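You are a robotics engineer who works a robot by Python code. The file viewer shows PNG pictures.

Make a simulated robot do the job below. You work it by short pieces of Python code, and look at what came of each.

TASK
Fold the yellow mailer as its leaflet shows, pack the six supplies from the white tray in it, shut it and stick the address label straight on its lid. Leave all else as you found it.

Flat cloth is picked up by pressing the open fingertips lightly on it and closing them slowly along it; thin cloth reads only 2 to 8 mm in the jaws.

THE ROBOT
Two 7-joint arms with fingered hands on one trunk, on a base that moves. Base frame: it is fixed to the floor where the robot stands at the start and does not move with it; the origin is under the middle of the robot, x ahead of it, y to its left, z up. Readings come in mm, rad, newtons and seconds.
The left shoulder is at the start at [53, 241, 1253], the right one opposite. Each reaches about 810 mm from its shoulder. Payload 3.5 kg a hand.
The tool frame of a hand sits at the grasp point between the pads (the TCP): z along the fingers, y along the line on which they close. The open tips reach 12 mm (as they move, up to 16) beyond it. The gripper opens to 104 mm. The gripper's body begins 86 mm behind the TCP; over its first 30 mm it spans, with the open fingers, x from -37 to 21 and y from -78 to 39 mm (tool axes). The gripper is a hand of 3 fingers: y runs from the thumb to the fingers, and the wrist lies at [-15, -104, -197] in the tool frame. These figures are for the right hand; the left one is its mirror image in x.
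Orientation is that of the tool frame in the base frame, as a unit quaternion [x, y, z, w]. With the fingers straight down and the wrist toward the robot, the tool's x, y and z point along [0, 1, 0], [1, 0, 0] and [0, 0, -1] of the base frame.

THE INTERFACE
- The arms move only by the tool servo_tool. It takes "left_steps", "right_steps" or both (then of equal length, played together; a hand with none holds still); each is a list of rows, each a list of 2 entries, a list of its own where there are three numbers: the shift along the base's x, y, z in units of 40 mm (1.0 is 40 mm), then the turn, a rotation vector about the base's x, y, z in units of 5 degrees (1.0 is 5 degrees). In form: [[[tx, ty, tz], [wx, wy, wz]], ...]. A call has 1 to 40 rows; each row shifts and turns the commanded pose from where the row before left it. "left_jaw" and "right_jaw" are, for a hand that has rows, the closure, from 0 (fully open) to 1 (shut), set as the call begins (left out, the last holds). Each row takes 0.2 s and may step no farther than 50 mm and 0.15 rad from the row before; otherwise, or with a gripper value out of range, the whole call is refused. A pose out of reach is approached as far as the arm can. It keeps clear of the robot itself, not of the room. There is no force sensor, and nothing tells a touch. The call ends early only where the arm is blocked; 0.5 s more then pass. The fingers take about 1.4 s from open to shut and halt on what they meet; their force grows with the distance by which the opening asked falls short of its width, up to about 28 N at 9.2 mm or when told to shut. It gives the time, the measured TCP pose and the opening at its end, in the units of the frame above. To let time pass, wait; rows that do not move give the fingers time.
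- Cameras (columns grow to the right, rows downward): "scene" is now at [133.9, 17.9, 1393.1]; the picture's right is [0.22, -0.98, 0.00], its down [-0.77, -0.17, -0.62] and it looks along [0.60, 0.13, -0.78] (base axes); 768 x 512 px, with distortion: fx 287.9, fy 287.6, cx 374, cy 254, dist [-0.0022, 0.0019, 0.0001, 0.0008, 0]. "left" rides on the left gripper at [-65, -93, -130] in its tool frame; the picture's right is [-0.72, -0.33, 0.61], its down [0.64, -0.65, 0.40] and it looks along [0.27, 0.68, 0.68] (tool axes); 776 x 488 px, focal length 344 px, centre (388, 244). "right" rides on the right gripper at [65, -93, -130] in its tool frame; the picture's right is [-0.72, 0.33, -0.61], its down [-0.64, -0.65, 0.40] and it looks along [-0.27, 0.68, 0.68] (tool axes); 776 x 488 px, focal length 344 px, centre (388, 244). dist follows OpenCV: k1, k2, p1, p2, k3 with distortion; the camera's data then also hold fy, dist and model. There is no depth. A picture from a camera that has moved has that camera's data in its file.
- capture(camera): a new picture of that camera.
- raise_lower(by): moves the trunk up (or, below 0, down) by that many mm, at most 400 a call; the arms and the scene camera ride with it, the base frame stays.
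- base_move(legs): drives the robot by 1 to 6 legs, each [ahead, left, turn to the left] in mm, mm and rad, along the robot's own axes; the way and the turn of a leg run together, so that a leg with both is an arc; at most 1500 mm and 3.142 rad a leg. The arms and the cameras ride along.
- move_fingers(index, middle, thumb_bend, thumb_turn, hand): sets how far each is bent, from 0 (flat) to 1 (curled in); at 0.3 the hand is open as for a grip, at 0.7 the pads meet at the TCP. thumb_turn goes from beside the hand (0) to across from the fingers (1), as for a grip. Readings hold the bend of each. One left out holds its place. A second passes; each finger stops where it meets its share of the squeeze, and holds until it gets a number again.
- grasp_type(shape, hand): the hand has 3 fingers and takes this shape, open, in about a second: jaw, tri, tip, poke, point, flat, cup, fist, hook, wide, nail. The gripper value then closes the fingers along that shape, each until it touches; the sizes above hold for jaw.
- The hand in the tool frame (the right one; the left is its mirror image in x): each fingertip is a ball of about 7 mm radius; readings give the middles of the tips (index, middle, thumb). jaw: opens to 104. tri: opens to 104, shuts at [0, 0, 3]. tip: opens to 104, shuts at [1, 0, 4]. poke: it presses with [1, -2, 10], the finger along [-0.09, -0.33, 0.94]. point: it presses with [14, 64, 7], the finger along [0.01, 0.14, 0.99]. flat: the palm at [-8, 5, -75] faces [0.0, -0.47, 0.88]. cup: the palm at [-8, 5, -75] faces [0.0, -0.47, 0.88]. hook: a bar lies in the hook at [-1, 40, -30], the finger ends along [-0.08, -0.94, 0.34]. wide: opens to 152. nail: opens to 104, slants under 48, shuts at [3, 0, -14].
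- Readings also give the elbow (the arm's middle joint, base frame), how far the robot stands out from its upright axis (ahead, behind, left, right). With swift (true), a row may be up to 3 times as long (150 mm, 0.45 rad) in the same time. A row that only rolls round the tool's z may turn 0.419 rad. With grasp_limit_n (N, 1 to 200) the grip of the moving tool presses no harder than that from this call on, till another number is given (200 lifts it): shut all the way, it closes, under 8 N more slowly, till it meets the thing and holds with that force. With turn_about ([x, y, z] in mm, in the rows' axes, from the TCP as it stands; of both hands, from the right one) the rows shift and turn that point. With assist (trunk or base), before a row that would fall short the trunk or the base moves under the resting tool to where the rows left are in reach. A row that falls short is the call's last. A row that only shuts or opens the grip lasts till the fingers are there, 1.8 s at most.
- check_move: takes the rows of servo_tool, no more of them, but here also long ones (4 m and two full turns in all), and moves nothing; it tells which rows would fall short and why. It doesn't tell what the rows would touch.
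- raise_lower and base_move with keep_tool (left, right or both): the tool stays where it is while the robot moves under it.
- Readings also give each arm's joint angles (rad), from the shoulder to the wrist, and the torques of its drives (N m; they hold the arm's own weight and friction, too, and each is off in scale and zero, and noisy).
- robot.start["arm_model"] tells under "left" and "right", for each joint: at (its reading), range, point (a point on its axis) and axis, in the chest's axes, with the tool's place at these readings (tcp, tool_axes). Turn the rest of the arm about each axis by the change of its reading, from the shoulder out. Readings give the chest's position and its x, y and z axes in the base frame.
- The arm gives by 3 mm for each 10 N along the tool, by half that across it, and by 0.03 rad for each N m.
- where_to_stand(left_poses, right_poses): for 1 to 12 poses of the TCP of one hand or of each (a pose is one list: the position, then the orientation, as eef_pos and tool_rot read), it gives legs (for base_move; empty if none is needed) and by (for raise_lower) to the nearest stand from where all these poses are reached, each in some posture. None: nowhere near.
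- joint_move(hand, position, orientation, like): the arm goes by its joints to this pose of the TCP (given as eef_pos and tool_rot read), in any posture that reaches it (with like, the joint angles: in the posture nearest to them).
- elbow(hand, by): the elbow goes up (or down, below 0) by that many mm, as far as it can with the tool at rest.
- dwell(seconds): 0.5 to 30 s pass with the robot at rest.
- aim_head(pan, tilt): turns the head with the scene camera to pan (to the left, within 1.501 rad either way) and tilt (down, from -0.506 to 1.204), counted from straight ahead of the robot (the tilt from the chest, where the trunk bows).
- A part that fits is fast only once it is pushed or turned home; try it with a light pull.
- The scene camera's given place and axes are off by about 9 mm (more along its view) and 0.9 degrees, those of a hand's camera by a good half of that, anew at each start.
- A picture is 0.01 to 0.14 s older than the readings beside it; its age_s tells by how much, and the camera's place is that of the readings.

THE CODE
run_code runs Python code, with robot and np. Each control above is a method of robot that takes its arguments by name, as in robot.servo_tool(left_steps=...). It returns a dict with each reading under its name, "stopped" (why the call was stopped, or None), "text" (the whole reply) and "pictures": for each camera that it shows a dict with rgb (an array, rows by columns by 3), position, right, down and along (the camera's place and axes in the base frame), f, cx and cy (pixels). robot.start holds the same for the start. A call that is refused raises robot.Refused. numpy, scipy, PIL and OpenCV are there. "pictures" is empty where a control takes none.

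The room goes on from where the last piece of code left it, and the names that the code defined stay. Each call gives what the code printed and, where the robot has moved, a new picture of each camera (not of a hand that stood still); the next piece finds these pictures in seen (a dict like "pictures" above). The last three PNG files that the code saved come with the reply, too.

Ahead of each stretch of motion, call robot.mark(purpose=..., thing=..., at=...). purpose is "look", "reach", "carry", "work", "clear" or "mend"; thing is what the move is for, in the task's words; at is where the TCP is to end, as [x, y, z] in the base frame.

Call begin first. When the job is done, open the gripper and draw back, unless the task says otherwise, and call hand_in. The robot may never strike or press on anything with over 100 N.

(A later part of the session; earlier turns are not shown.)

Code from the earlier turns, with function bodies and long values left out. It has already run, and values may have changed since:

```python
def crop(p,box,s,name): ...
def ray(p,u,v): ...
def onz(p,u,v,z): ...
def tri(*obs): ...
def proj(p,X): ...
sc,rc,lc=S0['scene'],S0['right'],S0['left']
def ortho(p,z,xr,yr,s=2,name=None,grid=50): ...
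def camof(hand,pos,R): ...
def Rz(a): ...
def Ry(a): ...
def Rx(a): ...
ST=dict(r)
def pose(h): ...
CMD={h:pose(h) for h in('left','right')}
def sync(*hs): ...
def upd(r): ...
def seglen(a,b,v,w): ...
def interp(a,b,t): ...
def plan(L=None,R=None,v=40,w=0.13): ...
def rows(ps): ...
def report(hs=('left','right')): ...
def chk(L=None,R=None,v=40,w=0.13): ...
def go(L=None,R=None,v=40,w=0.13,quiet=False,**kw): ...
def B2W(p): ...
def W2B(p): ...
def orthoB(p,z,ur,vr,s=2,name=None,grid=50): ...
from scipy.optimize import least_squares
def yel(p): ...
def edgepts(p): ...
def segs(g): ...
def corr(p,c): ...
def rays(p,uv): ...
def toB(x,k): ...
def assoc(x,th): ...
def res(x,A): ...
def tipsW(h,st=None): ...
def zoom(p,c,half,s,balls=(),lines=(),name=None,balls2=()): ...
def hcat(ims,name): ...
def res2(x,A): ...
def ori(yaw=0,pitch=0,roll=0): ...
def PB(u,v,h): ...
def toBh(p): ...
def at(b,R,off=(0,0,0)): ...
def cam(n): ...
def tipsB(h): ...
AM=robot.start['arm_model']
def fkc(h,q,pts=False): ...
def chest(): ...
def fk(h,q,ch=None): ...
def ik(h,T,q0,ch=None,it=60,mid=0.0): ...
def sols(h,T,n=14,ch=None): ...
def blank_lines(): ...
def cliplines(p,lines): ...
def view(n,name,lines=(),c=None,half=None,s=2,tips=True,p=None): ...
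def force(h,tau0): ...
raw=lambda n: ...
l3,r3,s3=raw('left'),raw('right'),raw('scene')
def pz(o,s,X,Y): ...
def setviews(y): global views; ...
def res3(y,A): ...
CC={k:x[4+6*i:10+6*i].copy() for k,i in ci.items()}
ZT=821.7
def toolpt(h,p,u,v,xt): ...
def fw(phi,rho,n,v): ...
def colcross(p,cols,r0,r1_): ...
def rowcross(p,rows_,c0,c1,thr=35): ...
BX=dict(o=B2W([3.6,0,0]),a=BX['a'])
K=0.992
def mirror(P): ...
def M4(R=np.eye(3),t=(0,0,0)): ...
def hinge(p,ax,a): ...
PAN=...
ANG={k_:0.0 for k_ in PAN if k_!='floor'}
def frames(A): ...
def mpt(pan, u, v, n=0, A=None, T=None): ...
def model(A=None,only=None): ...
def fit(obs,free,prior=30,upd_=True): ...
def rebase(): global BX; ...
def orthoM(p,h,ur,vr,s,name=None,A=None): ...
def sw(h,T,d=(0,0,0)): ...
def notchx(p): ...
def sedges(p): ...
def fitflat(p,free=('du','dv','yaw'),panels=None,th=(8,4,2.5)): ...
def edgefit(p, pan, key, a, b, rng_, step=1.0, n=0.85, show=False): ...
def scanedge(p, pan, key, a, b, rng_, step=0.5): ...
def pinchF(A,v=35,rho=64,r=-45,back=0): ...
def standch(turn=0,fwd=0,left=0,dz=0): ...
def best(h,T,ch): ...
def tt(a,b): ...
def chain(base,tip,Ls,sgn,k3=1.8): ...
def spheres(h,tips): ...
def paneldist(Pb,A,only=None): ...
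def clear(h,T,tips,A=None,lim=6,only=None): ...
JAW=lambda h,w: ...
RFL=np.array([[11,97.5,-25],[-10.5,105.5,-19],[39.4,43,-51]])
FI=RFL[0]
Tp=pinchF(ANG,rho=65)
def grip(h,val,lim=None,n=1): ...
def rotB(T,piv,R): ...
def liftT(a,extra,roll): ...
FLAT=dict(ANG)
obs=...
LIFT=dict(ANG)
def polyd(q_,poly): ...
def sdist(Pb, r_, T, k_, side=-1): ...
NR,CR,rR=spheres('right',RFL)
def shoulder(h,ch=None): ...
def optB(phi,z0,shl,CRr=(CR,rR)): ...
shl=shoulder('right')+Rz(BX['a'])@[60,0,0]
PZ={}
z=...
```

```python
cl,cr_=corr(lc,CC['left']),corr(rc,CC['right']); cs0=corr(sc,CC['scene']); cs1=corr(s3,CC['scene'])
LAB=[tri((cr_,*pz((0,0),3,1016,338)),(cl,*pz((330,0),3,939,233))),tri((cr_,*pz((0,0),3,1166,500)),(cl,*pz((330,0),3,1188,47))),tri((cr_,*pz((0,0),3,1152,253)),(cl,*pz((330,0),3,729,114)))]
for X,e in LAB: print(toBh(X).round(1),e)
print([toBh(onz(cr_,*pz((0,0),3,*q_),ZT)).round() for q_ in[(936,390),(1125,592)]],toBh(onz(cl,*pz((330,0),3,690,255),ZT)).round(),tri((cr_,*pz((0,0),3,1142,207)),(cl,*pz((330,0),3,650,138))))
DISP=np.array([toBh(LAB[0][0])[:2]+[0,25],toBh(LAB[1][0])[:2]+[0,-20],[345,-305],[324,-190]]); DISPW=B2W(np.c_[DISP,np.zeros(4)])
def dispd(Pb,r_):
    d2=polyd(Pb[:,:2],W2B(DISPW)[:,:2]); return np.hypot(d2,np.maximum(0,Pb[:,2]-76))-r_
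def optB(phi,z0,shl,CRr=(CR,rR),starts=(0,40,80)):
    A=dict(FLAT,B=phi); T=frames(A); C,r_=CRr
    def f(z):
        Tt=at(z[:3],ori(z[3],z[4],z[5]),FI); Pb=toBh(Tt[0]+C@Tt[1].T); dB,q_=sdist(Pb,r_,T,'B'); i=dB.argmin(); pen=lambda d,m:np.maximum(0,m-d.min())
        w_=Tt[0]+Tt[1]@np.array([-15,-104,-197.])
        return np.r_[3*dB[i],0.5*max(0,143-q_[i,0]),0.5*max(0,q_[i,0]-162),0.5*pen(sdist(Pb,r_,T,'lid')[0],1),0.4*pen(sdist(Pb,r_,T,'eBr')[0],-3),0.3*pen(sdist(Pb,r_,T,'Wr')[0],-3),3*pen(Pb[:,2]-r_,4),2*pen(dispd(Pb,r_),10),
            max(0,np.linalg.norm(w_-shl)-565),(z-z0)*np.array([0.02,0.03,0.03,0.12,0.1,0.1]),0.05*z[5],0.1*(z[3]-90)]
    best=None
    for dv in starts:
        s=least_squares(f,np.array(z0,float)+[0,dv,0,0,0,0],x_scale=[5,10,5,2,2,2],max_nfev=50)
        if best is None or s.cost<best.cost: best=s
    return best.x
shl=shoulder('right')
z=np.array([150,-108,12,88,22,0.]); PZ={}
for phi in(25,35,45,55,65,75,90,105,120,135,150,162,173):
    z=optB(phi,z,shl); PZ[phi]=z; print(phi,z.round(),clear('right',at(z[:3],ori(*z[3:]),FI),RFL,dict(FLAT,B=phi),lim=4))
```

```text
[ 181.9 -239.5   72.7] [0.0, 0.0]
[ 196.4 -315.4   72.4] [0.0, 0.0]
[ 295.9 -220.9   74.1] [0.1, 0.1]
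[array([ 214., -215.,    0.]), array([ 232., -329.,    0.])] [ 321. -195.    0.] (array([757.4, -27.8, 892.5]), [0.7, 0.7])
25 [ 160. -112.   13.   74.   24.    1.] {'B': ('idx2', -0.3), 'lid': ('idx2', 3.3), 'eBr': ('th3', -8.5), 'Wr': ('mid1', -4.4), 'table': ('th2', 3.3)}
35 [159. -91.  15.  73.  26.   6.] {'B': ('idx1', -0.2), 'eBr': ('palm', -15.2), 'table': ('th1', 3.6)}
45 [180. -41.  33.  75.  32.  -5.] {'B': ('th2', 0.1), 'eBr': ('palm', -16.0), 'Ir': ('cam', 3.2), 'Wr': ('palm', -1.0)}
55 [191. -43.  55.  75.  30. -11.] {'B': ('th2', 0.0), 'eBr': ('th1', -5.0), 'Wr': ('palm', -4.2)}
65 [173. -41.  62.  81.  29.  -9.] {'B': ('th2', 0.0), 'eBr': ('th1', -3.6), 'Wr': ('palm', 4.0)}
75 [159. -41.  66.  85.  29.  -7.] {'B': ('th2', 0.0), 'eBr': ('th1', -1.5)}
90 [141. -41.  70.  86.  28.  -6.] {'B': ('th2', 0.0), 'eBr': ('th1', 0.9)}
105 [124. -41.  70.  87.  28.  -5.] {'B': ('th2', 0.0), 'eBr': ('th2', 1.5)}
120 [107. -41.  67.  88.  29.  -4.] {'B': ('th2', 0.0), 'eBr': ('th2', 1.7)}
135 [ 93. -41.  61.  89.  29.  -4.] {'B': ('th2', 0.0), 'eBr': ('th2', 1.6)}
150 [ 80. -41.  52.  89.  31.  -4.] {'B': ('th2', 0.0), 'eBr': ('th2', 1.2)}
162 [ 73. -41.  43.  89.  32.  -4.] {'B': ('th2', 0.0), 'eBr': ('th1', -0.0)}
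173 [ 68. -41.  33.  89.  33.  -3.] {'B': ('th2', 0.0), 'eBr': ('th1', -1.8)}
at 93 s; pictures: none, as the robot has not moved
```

```python
def dclear(h,T,tips):
    N,C,r_=spheres(h,tips); d=dispd(toBh(T[0]+C@T[1].T),r_); return N[d.argmin()],round(float(d.min()),1)
def footprint(T):
    Pb=toBh(T[0]+CR@T[1].T); d=np.minimum(polyd(Pb[:,:2],np.array(PAN['Ir'])*K),polyd(Pb[:,:2],np.array(PAN['Sr'])*K))-rR; return NR[d.argmin()],round(float(d.min()),1)
print('now',dclear('right',CMD['right'],RFL))
for b_,y_,p_ in(((150,-215,25),83,20),((150,-170,14),82,22),((152,-124,12),82,22),((150,-124,12),84,22),((154,-120,12),82,22)):
    T=at(b_,ori(y_,p_),FI); print(b_,y_,dclear('right',T,RFL),footprint(T),clear('right',T,RFL,LIFT,lim=10))
LFL=RFL*[-1,1,1]; FIL=LFL[0]
Th=at((-34,78,9),ori(-90,12),FIL)
for phi in(120,135,145,150): print(phi,clear('left',Th,LFL,dict(FLAT,B=phi),lim=10))
print(best('left',Th,chest()))
```

```text
now ('mid3', 1.8)
(150, -215, 25) 83 ('mid3', 2.5) ('th2', 13.7) {}
(150, -170, 14) 82 ('mid1', 7.0) ('th2', 10.4) {'table': ('mid3', 4.1)}
(152, -124, 12) 82 ('palm', 4.8) ('th2', 7.9) {'table': ('mid3', 2.1)}
(150, -124, 12) 84 ('palm', 3.4) ('th2', 8.5) {'table': ('mid3', 2.1)}
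(154, -120, 12) 82 ('palm', 2.4) ('th2', 9.9) {'table': ('mid3', 2.1)}
120 {'floor': ('mid3', -4.2), 'table': ('mid3', -2.5)}
135 {'floor': ('mid3', -4.2), 'Wl': ('palm', 8.2), 'table': ('mid3', -2.5)}
145 {'floor': ('mid3', -4.2), 'Wl': ('palm', -8.1), 'table': ('mid3', -2.5)}
150 {'floor': ('mid3', -4.2), 'lid': ('mid1', 1.8), 'Wl': ('palm', -16.0), 'table': ('mid3', -2.5)}
[([1.0, 0.5, -1.2, 1.3, 1.9, -1.1, -1.4], np.float64(0.92), [-260.0, 413.0, 204.0]), ([1.3, 0.6, -1.8, 1.3, -0.8, 0.8, 1.6], np.float64(0.8), [-227.0, 427.0, 266.0])]
at 93 s; pictures: none, as the robot has not moved
```

```python
Rw=[at((146,-222,24),ori(82,20),FI),at((147,-170,14),ori(82,22),FI),at((148,-122,12.5),ori(82,22),FI)]
robot.mark(purpose="reach",thing="back wall (from below)",at=Rw[-1][0])
go(R=Rw,v=[12,22,18])
sh=lambda T,d:(T[0]+Rz(BX['a'])@np.array(d,float),T[1])
Tdown=sh(rotB(Tp,(-84,0,0),Ry(-8)),(-5,0,3))
Lw=[sh(liftT(10,0,-2),(-3,0,0)),sh(liftT(4,-6,-2),(-8,0,0)),Tdown]
robot.mark(purpose="work",thing="mailer blank: set its front down",at=Tdown[0])
go(L=Lw,v=[25,20,12])
A=dict(FLAT,tp=-8,dh=24,du=-7,tr=-3)
ps=view('scene','a.png',model(A),c=(400,260),half=(230,130),s=4)
```

```text
right [590.4  13.5 775.2] err [-0.5  2.3  0.7] rot err [-0.1 -0.2 -0.3] w 50.9 q [0.525, 0.62, -0.113, 0.991, 1.669, -1.347, -1.607]
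left [415.5 307.6 950.3] err [21.5 -6.2 69.4] rot err [ 2.  13.3 -0.4] w 0.0 q [1.082, 0.756, -1.719, 2.443, -0.278, -0.843, 2.089]
at 96 s; pictures: scene, right, left, a.png
```

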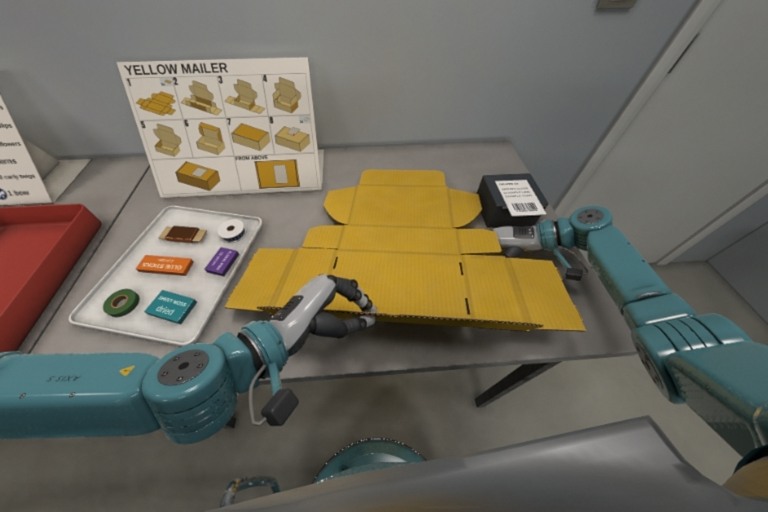

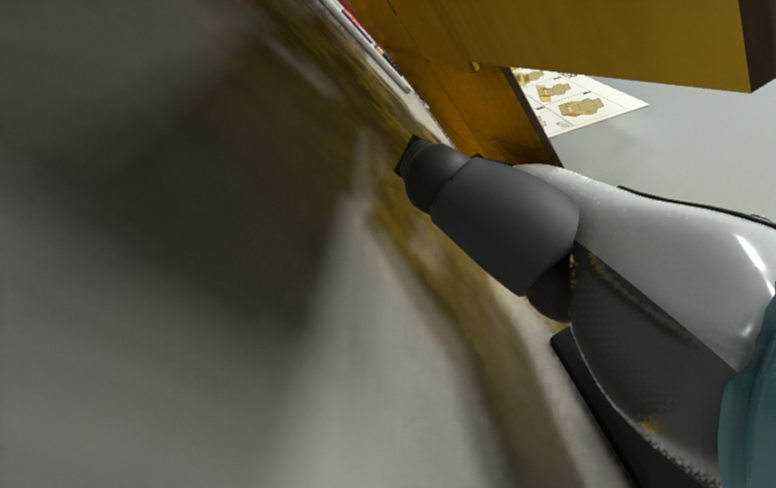

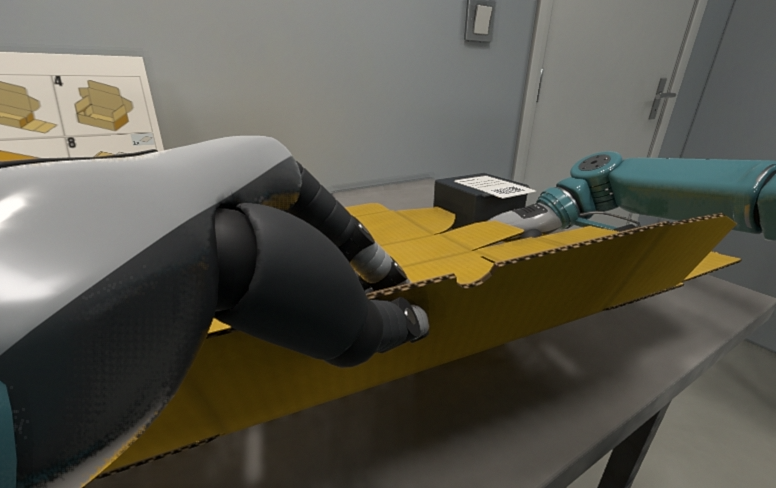

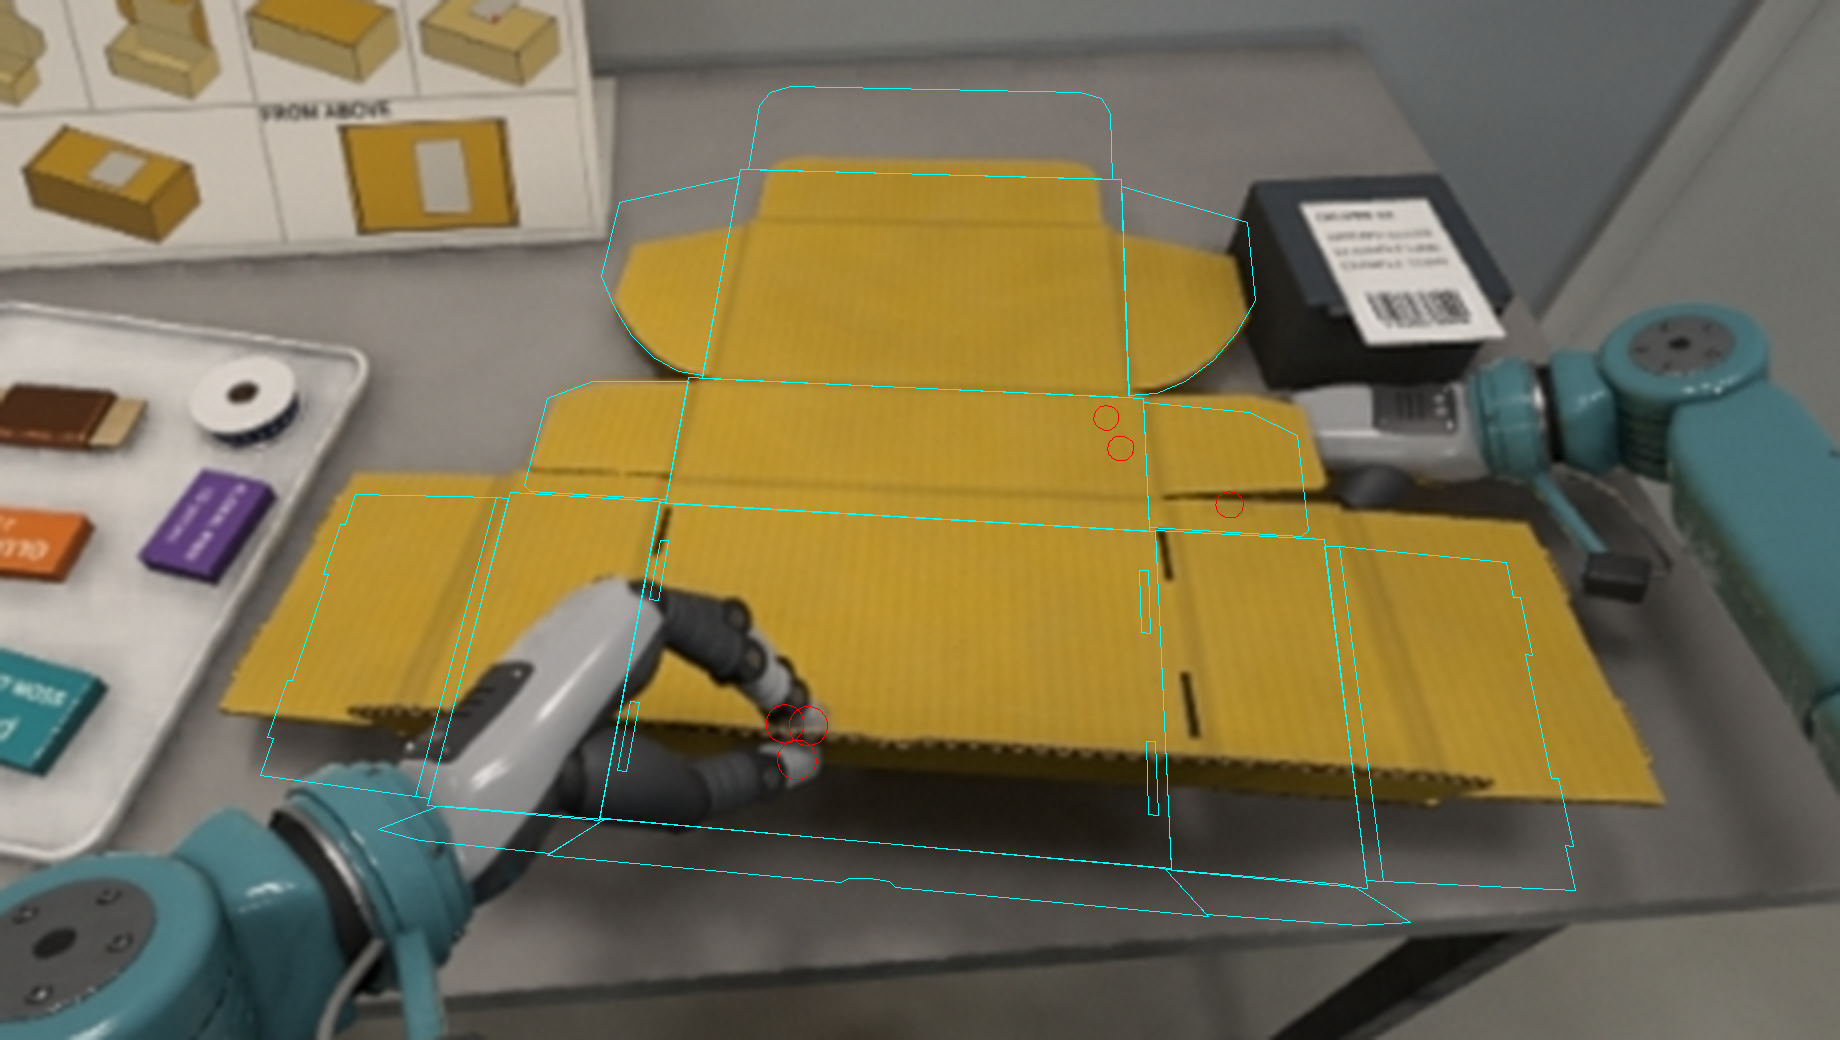

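```python
print(ST['text'][:600]); print(ST['left_elbow'])
_go=go
def go(L=None,R=None,v=40,w=0.13,quiet=False,**kw):
    o=_go(L,R,v,w,quiet,**kw)
    for h,x_ in(('left',L),('right',R)):
        if x_ and np.linalg.norm(pose(h)[0]-CMD[h][0])>16: print('!! SHORT',h,(pose(h)[0]-CMD[h][0]).round(),o['text'][:300].split('time_s')[0])
    return o
sync('left')
for T in(sh(liftT(4,-6,-2),(-8,0,0)),Tdown,sh(Tp,(-5,0,3))): print(sw('left',T)); chk(L=[T],v=15)
```

```text
time_s: 96.3
left_eef_pos: [415.5, 307.6, 950.3]
left_tool_rot: [0.758, 0.5, -0.224, 0.353]
left_width: 0.0
left_shape: jaw
left_bend: [0.7, 0.71, 0.7, 1.0]
left_fingertips: [[-2.5, 4.2, 3.1], [10.6, 5.5, 2.9], [1.5, -7.9, 2.6]]
left_joint angles: [1.082, 0.756, -1.719, 2.443, -0.278, -0.843, 2.089]
left_joint torques: [11.93, 0.99, 4.48, 1.98, -0.8, 0.3, 0.29]
left_elbow: [342.6, 772.5, 1056.9]
left hand out of reach, approached as far as the arm can: row 5 (row 5: the arm would meet the robot's body; short by 15.0 mm and 0.052 rad)
right_eef_pos: [590.5, 13.4, 775.2]
right_tool_rot: [0.202, 
[342.6, 772.5, 1056.9]
(275, array([-262.,  187.,  162.]))
left hand would fall short: row 1, 2, 3 (row 1: the arm would meet the robot's body; short by 11.0 mm and 0.035 rad; the last pose is in reach with the trunk moved by 50.0 mm; with assist the robot looks for a place from which the rows are in reach)
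left fingertips at the last pose, as now bent (base frame): [[407.0, 306.0, 918.0], [414.0, 314.0, 910.0], [397.0, 311.0, 911.0]]
(305, array([-279.,  185.,  115.]))
left hand would fall short: row 1, 2, 3, 4, 5 (row 1: the arm would meet the robot's body; short by 15.0 mm and 0.052 rad; the last pose is in reach with the trunk moved by 50.0 mm; with assist the robot looks for a place from which the rows are in reach)
left fingertips at the last pose, as now bent (base frame): [[396.0, 309.0, 881.0], [404.0, 317.0, 874.0], [388.0, 314.0, 874.0]]
(293, array([-262.,  185.,  140.]))
left hand would fall short: row 1, 2, 3, 4, 5 (row 1: the arm would meet the robot's body; short by 12.0 mm and 0.017 rad; the last pose is in reach with the trunk moved by 50.0 mm; with assist the robot looks for a place from which the rows are in reach)
left fingertips at the last pose, as now bent (base frame): [[404.0, 307.0, 885.0], [411.0, 315.0, 878.0], [395.0, 312.0, 879.0]]
at 96 s; pictures: scene
```

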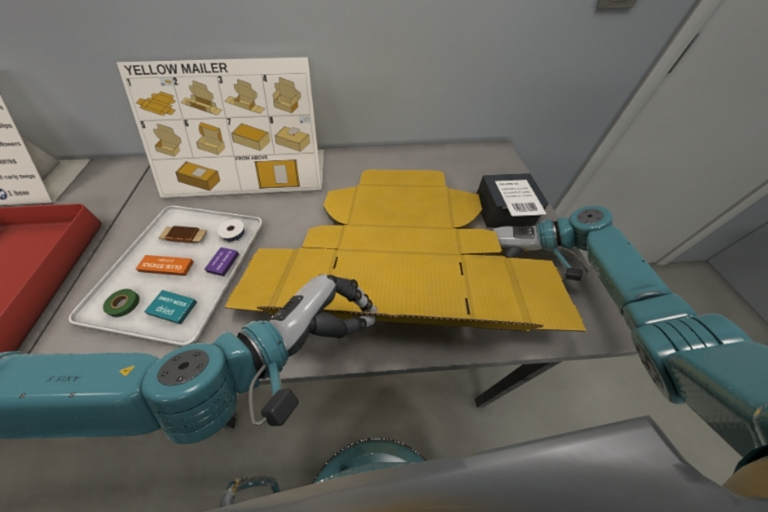

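```python
for a in(5,8,12):
    Tdown=sh(rotB(Tp,(-84,0,0),Ry(a)),(-3,0,2))
    o=chk(L=[Tdown],v=15)
    if 'every row' in o['text']: break
if 'every row' in o['text']:
    robot.mark(purpose="work",thing="mailer blank: set its front down",at=Tdown[0])
    go(L=[Tdown],v=15)
    A=dict(FLAT,tp=-5,dh=15,du=-5,tr=-2,F=78,B=5)
    ps=view('scene','a.png',model(A),c=(400,260),half=(230,130),s=4)
```

```text
every row is in reach
left fingertips at the last pose, as now bent (base frame): [[411.0, 305.0, 886.0], [417.0, 313.0, 878.0], [401.0, 310.0, 880.0]]
left [408.5 311.2 884.4] err [-0.5  1.6 -1.8] rot err [-0.2 -0.1  0.2] w 0.0 q [0.929, 0.738, -1.763, 2.29, -0.517, -0.761, 2.154]
at 98 s; pictures: scene, left, a.png
```

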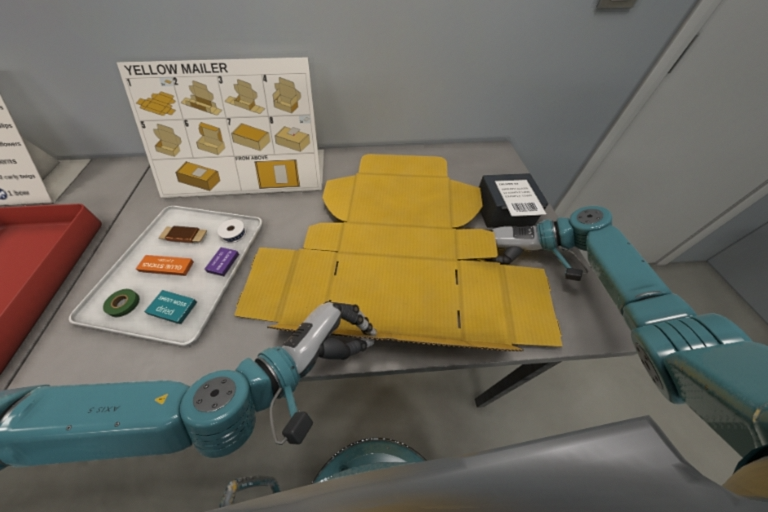

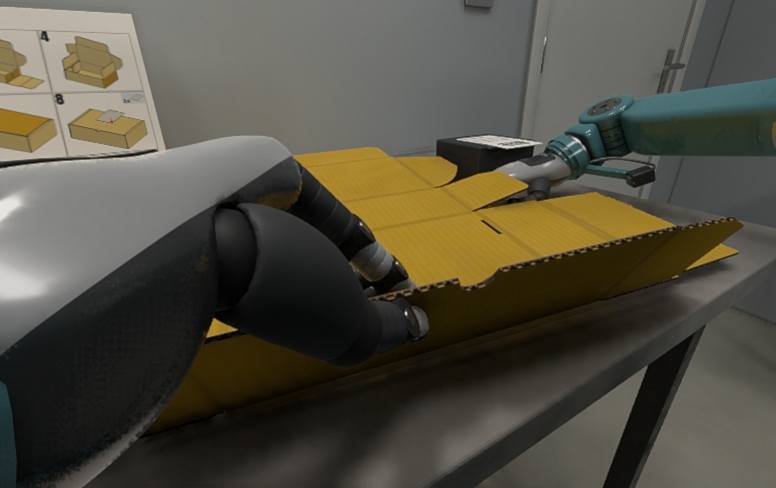

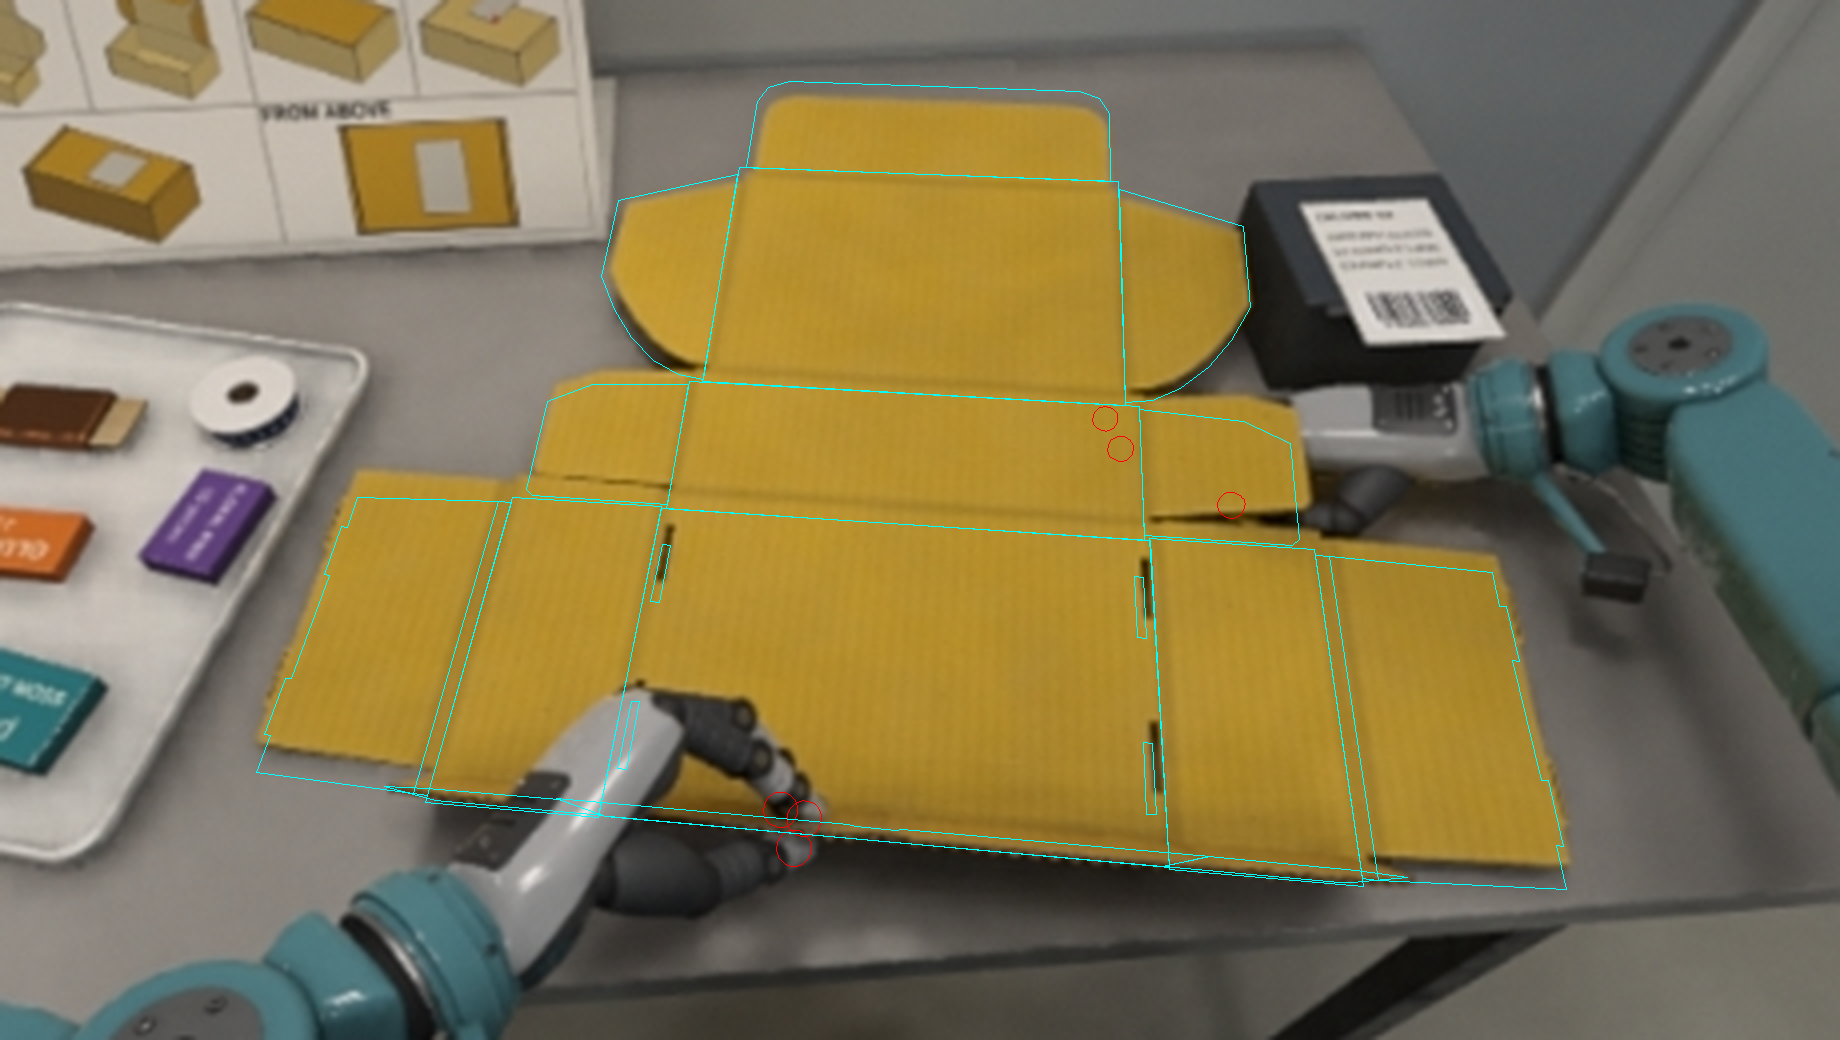

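```python
ANG.update(FLAT); ANG.update(tp=-6,dh=22,du=3,tr=-2,F=75,eBr=15); pl=cam('left'); pr=cam('right')
o_=(170,130)
obs=[(ps,pz(o_,4,1570,866),('Ir',-79,-302)),(ps,pz(o_,4,1495,555),('Ir',79,-302)),(ps,pz(o_,4,1297,405),('eBr',149,-208)),(ps,pz(o_,4,1245,302),('Wr',240,-193.5)),(ps,pz(o_,4,1238,232),('Wr',300,-193.5)),(ps,pz(o_,4,611,270),('Wl',240,193.5)),(ps,pz(o_,4,628,202),('Wl',300,193.5)),(ps,pz(o_,4,360,470),('Il',79,302)),(ps,pz(o_,4,256,740),('Il',-79,302)),(ps,pz(o_,4,555,385),('eBl',149,208)),
 (pl,(742,226),('eFr',-149,-208)),(pl,(738,253),('Ir',-79,-302)),(pl,(590,191),('Ir',79,-302)),(pl,(458,169),('Wr',240,-193.5)),(pl,(528,185),('eBr',91,-208)),(pl,(495,171),('eBr',149,-208))]
fit(obs,['du','dv','dh','yaw','tp','tr','B','lid','F','eBr'],prior=6)
print(mpt('floor',-85,-131),mpt('floor',-85,131),mpt('floor',85,-131),mpt('Sr',86,-215),clear('right',pose('right'),RFL,lim=8))
view('right','a.png',model(),p=pr)
```

```text
{'du': 5.0, 'dv': -1.1, 'dh': 22.6, 'yaw': -0.2, 'tp': -5.4, 'tr': -1.3, 'B': -1.6, 'lid': 1.0, 'F': 67.0, 'eBr': 14.2} res [1.  0.3 1.2 1.1 0.5 0.2 0.2 0.  0.8 0.5 0.2 0.7 3.2 2.7 1.2 2.9]
[ -79.2  -130.78   10.36] [-77.91 129.06   4.69] [  88.68 -131.26   26.33] [  89.25 -214.57   28.25] {'B': ('idx2', -2.6), 'lid': ('mid2', 1.7), 'eBr': ('idx1', -9.9), 'Sr': ('th2', 2.8), 'str': ('th1', 4.2), 'Ir': ('th1', 3.4), 'Wr': ('mid2', 0.4), 'table': ('mid3', 3.2)}
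at 98 s; pictures: a.png
```

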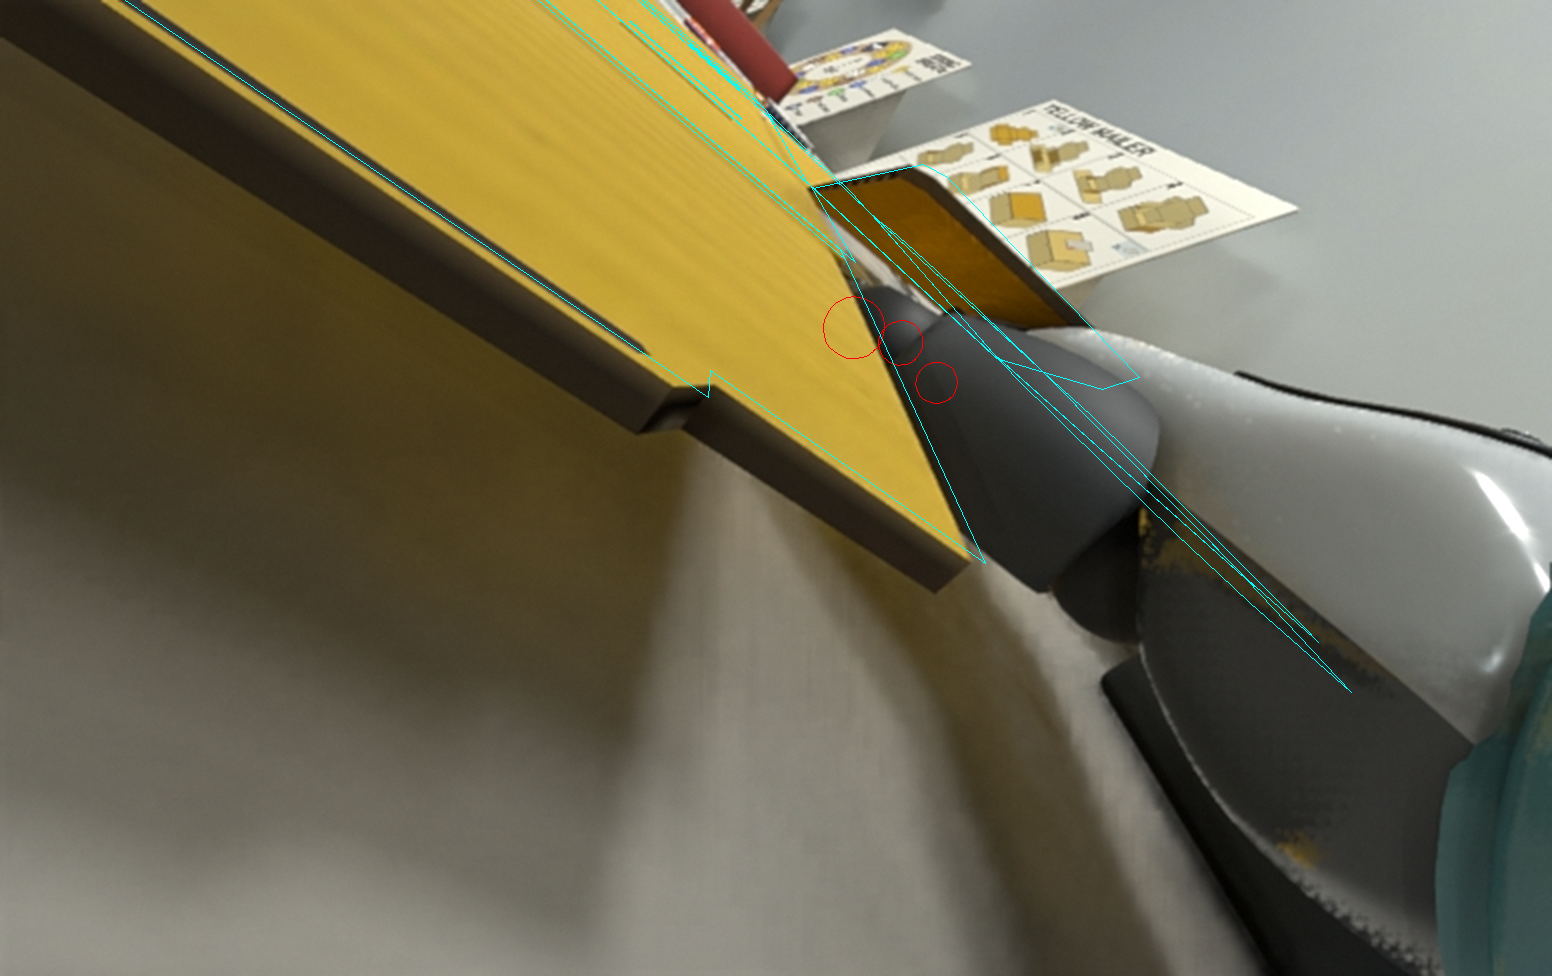

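```python
Tpre=at((-34,100,95),ori(-90,12),FIL)
T1=sh(CMD['left'],(-3,0,-4))
Lw=[(T1[0]-T1[1][:,2]*55+Rz(BX['a'])@[8,0,5],T1[1]),at((-55,150,110),ori(-55,15,-15)),Tpre]
o=chk(L=[T1]+Lw+[at((-34,78,0),ori(-90,12),FIL)])
A=dict(ANG,dh=18,du=2,tp=-6)
P=plan(L=[T1]+Lw,v=20)['left']; print([clear('left',T,JAW('left',45),A,lim=3) for T in P[2:]])
```

```text
every row is in reach
left fingertips at the last pose, as now bent (base frame): [[521.0, 413.0, 774.0], [534.0, 407.0, 775.0], [529.0, 423.0, 772.0]]
[{}, {}, {}, {}, {}, {}, {}, {}, {}, {}, {}, {}, {}, {}, {}, {}]
at 98 s; pictures: scene
```

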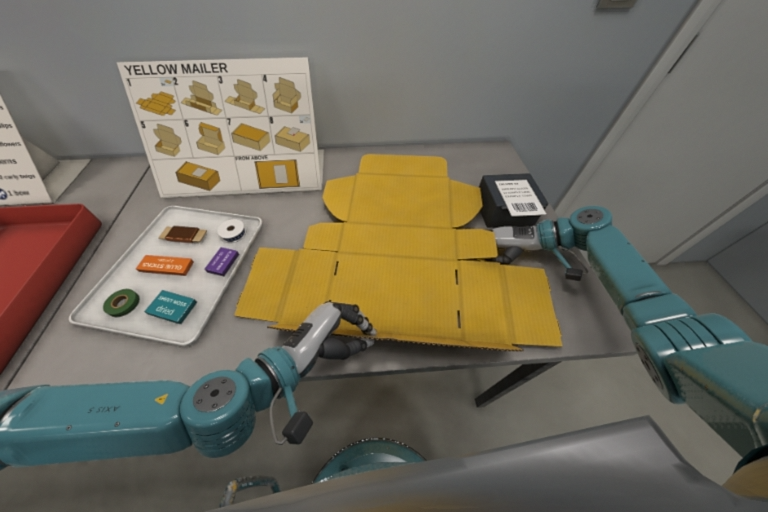

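```python
go(L=[T1],quiet=True)
robot.mark(purpose="clear",thing="front wall",at=Lw[0][0])
grip('left',0.55,200)
go(L=Lw[:1],quiet=True)
robot.mark(purpose="reach",thing="floor of the mailer (hold it down)",at=at((-34,78,0),ori(-90,12),FIL)[0])
go(L=Lw[1:])
upd(robot.move_fingers(index=0.0,middle=0.0,thumb_bend=1.0,thumb_turn=0.1,hand='left')); print(ST['left_fingertips'],ST['left_bend'],tipsB('left'))
ps=view('scene','a.png',model(),c=(400,260),half=(230,130),s=4)
```

```text
left width 46.2 [0.52, 0.52, 0.51, 1.0] None
left [531.6 437.9 871.1] err [-0.9  1.4 -0.9] rot err [-0.2  0.4  0.1] w 46.7 q [1.777, 0.569, -2.244, 1.51, -0.293, 0.754, 1.361]
[[-10.6, 89.0, -16.3], [11.5, 94.0, -12.0], [-30.1, 37.2, -38.4]] [0.07, 0.09, 1.0, 0.29] [[-34.4 107.6  84.5]
 [-12.3 101.9  81.2]
 [-54.  162.9  95.1]]
at 106 s; pictures: scene, left, a.png
```

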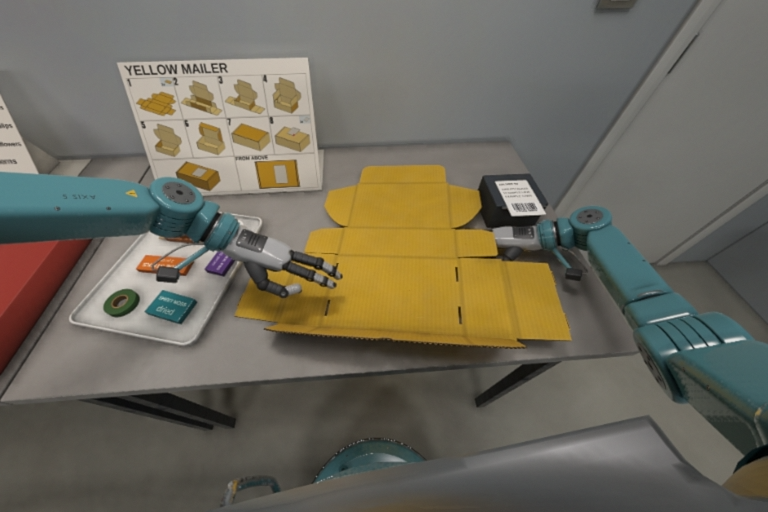

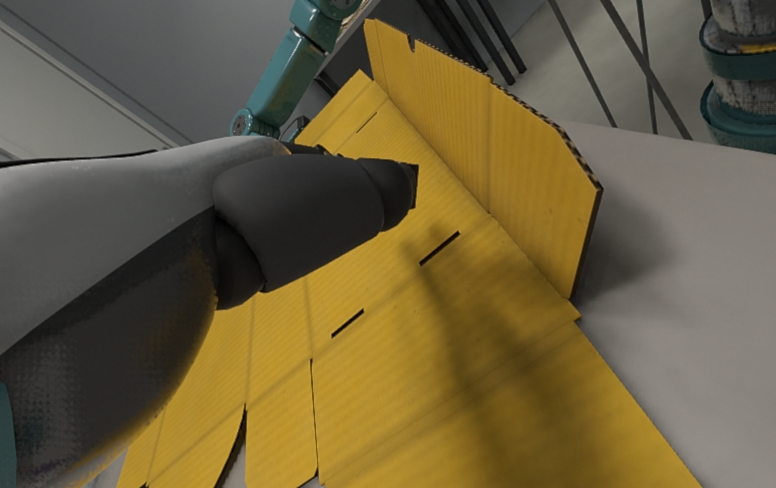

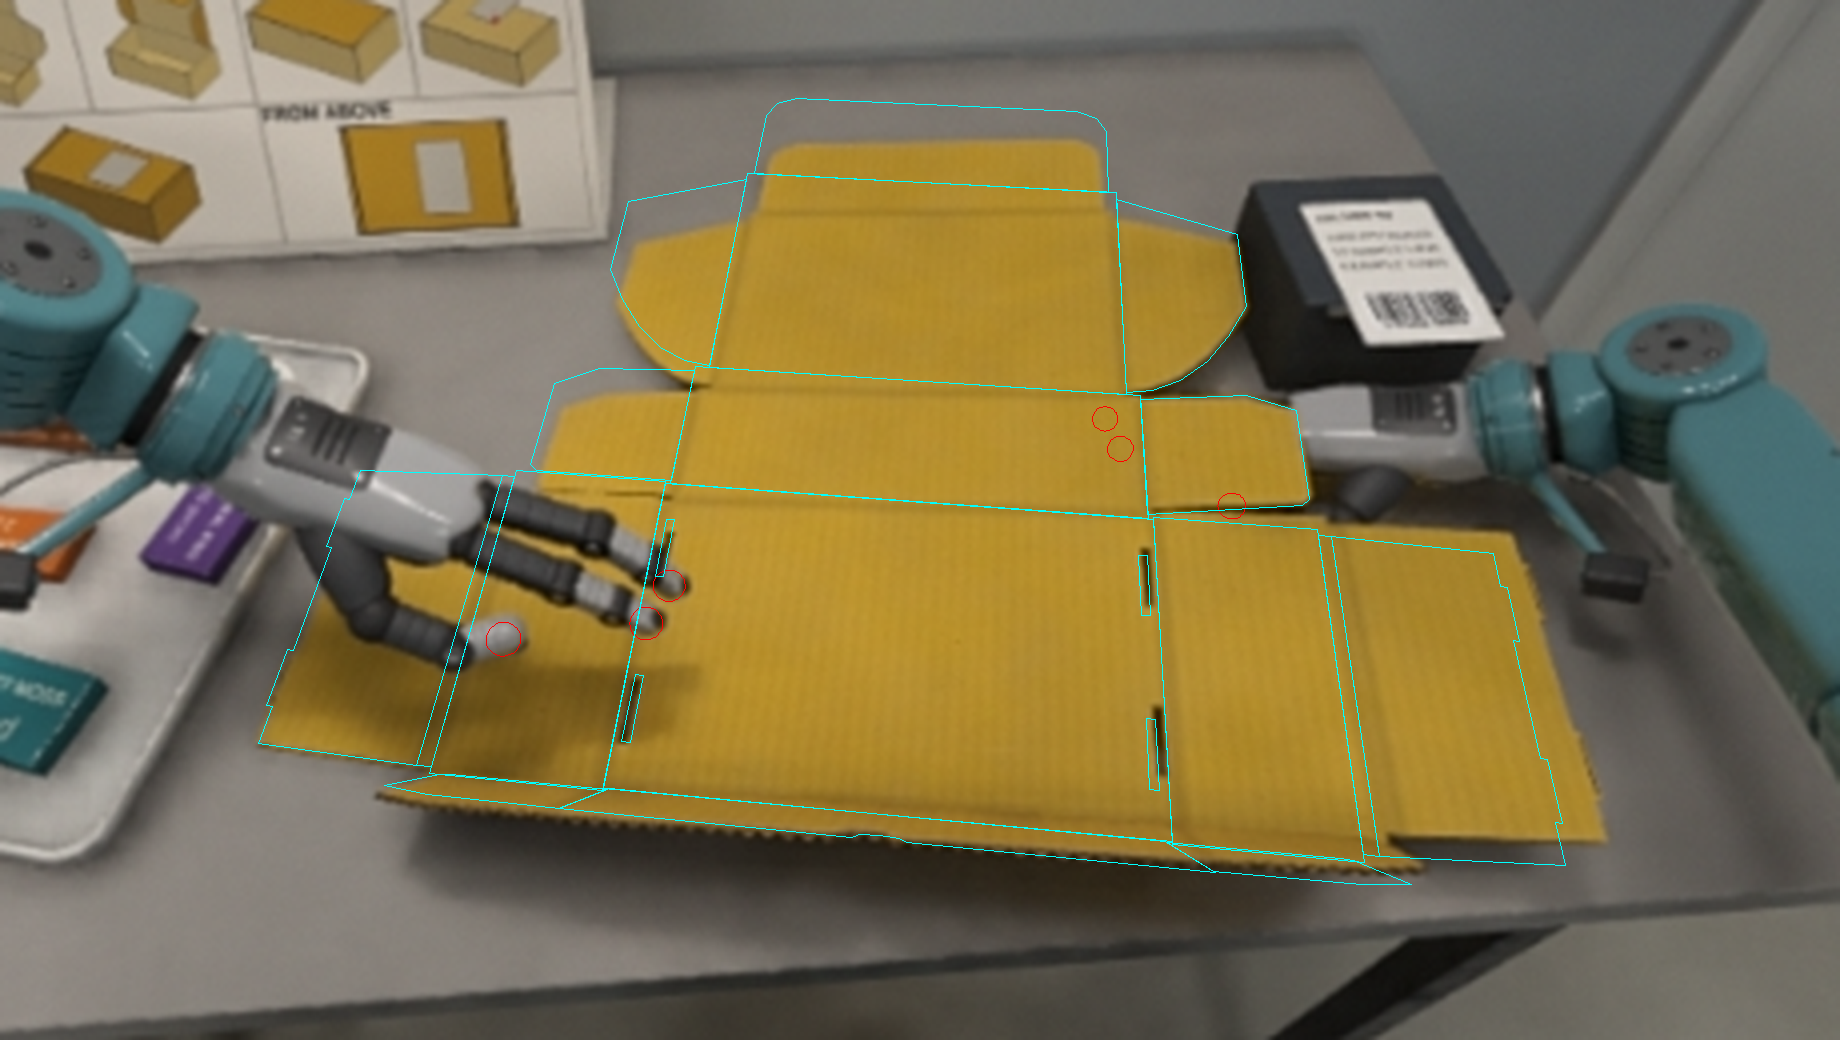

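```python
Thold=at((-38,55,-5),ori(-90,10),FIL)
go(L=[at((-38,55,35),ori(-90,10),FIL)],quiet=True); tl0=np.array(ST['left_joint torques'])
go(L=[Thold],v=10); print(tipsB('left'),force('left',tl0),ST['left_fingertips'])
ANG.update(FLAT); ANG.update(B=22,eBr=15,du=3)
ps=view('scene','a.png',model(),c=(400,245),half=(230,130),s=4)
```

```text
left [517.1 396.2 784.3] err [0.1 0.5 9.2] rot err [-3.   0.6  0.2] w 50.3 q [1.525, 0.435, -2.187, 1.353, -0.298, 0.649, 1.264]
[[-37.7  59.2   8.9]
 [-15.   46.4   9.2]
 [-66.2 117.3  20.5]] [-1.3  3.2 23.5] [[-10.9, 96.1, -25.3], [11.8, 108.7, -22.6], [-39.1, 42.0, -49.9]]
at 108 s; pictures: scene, left, a.png
```

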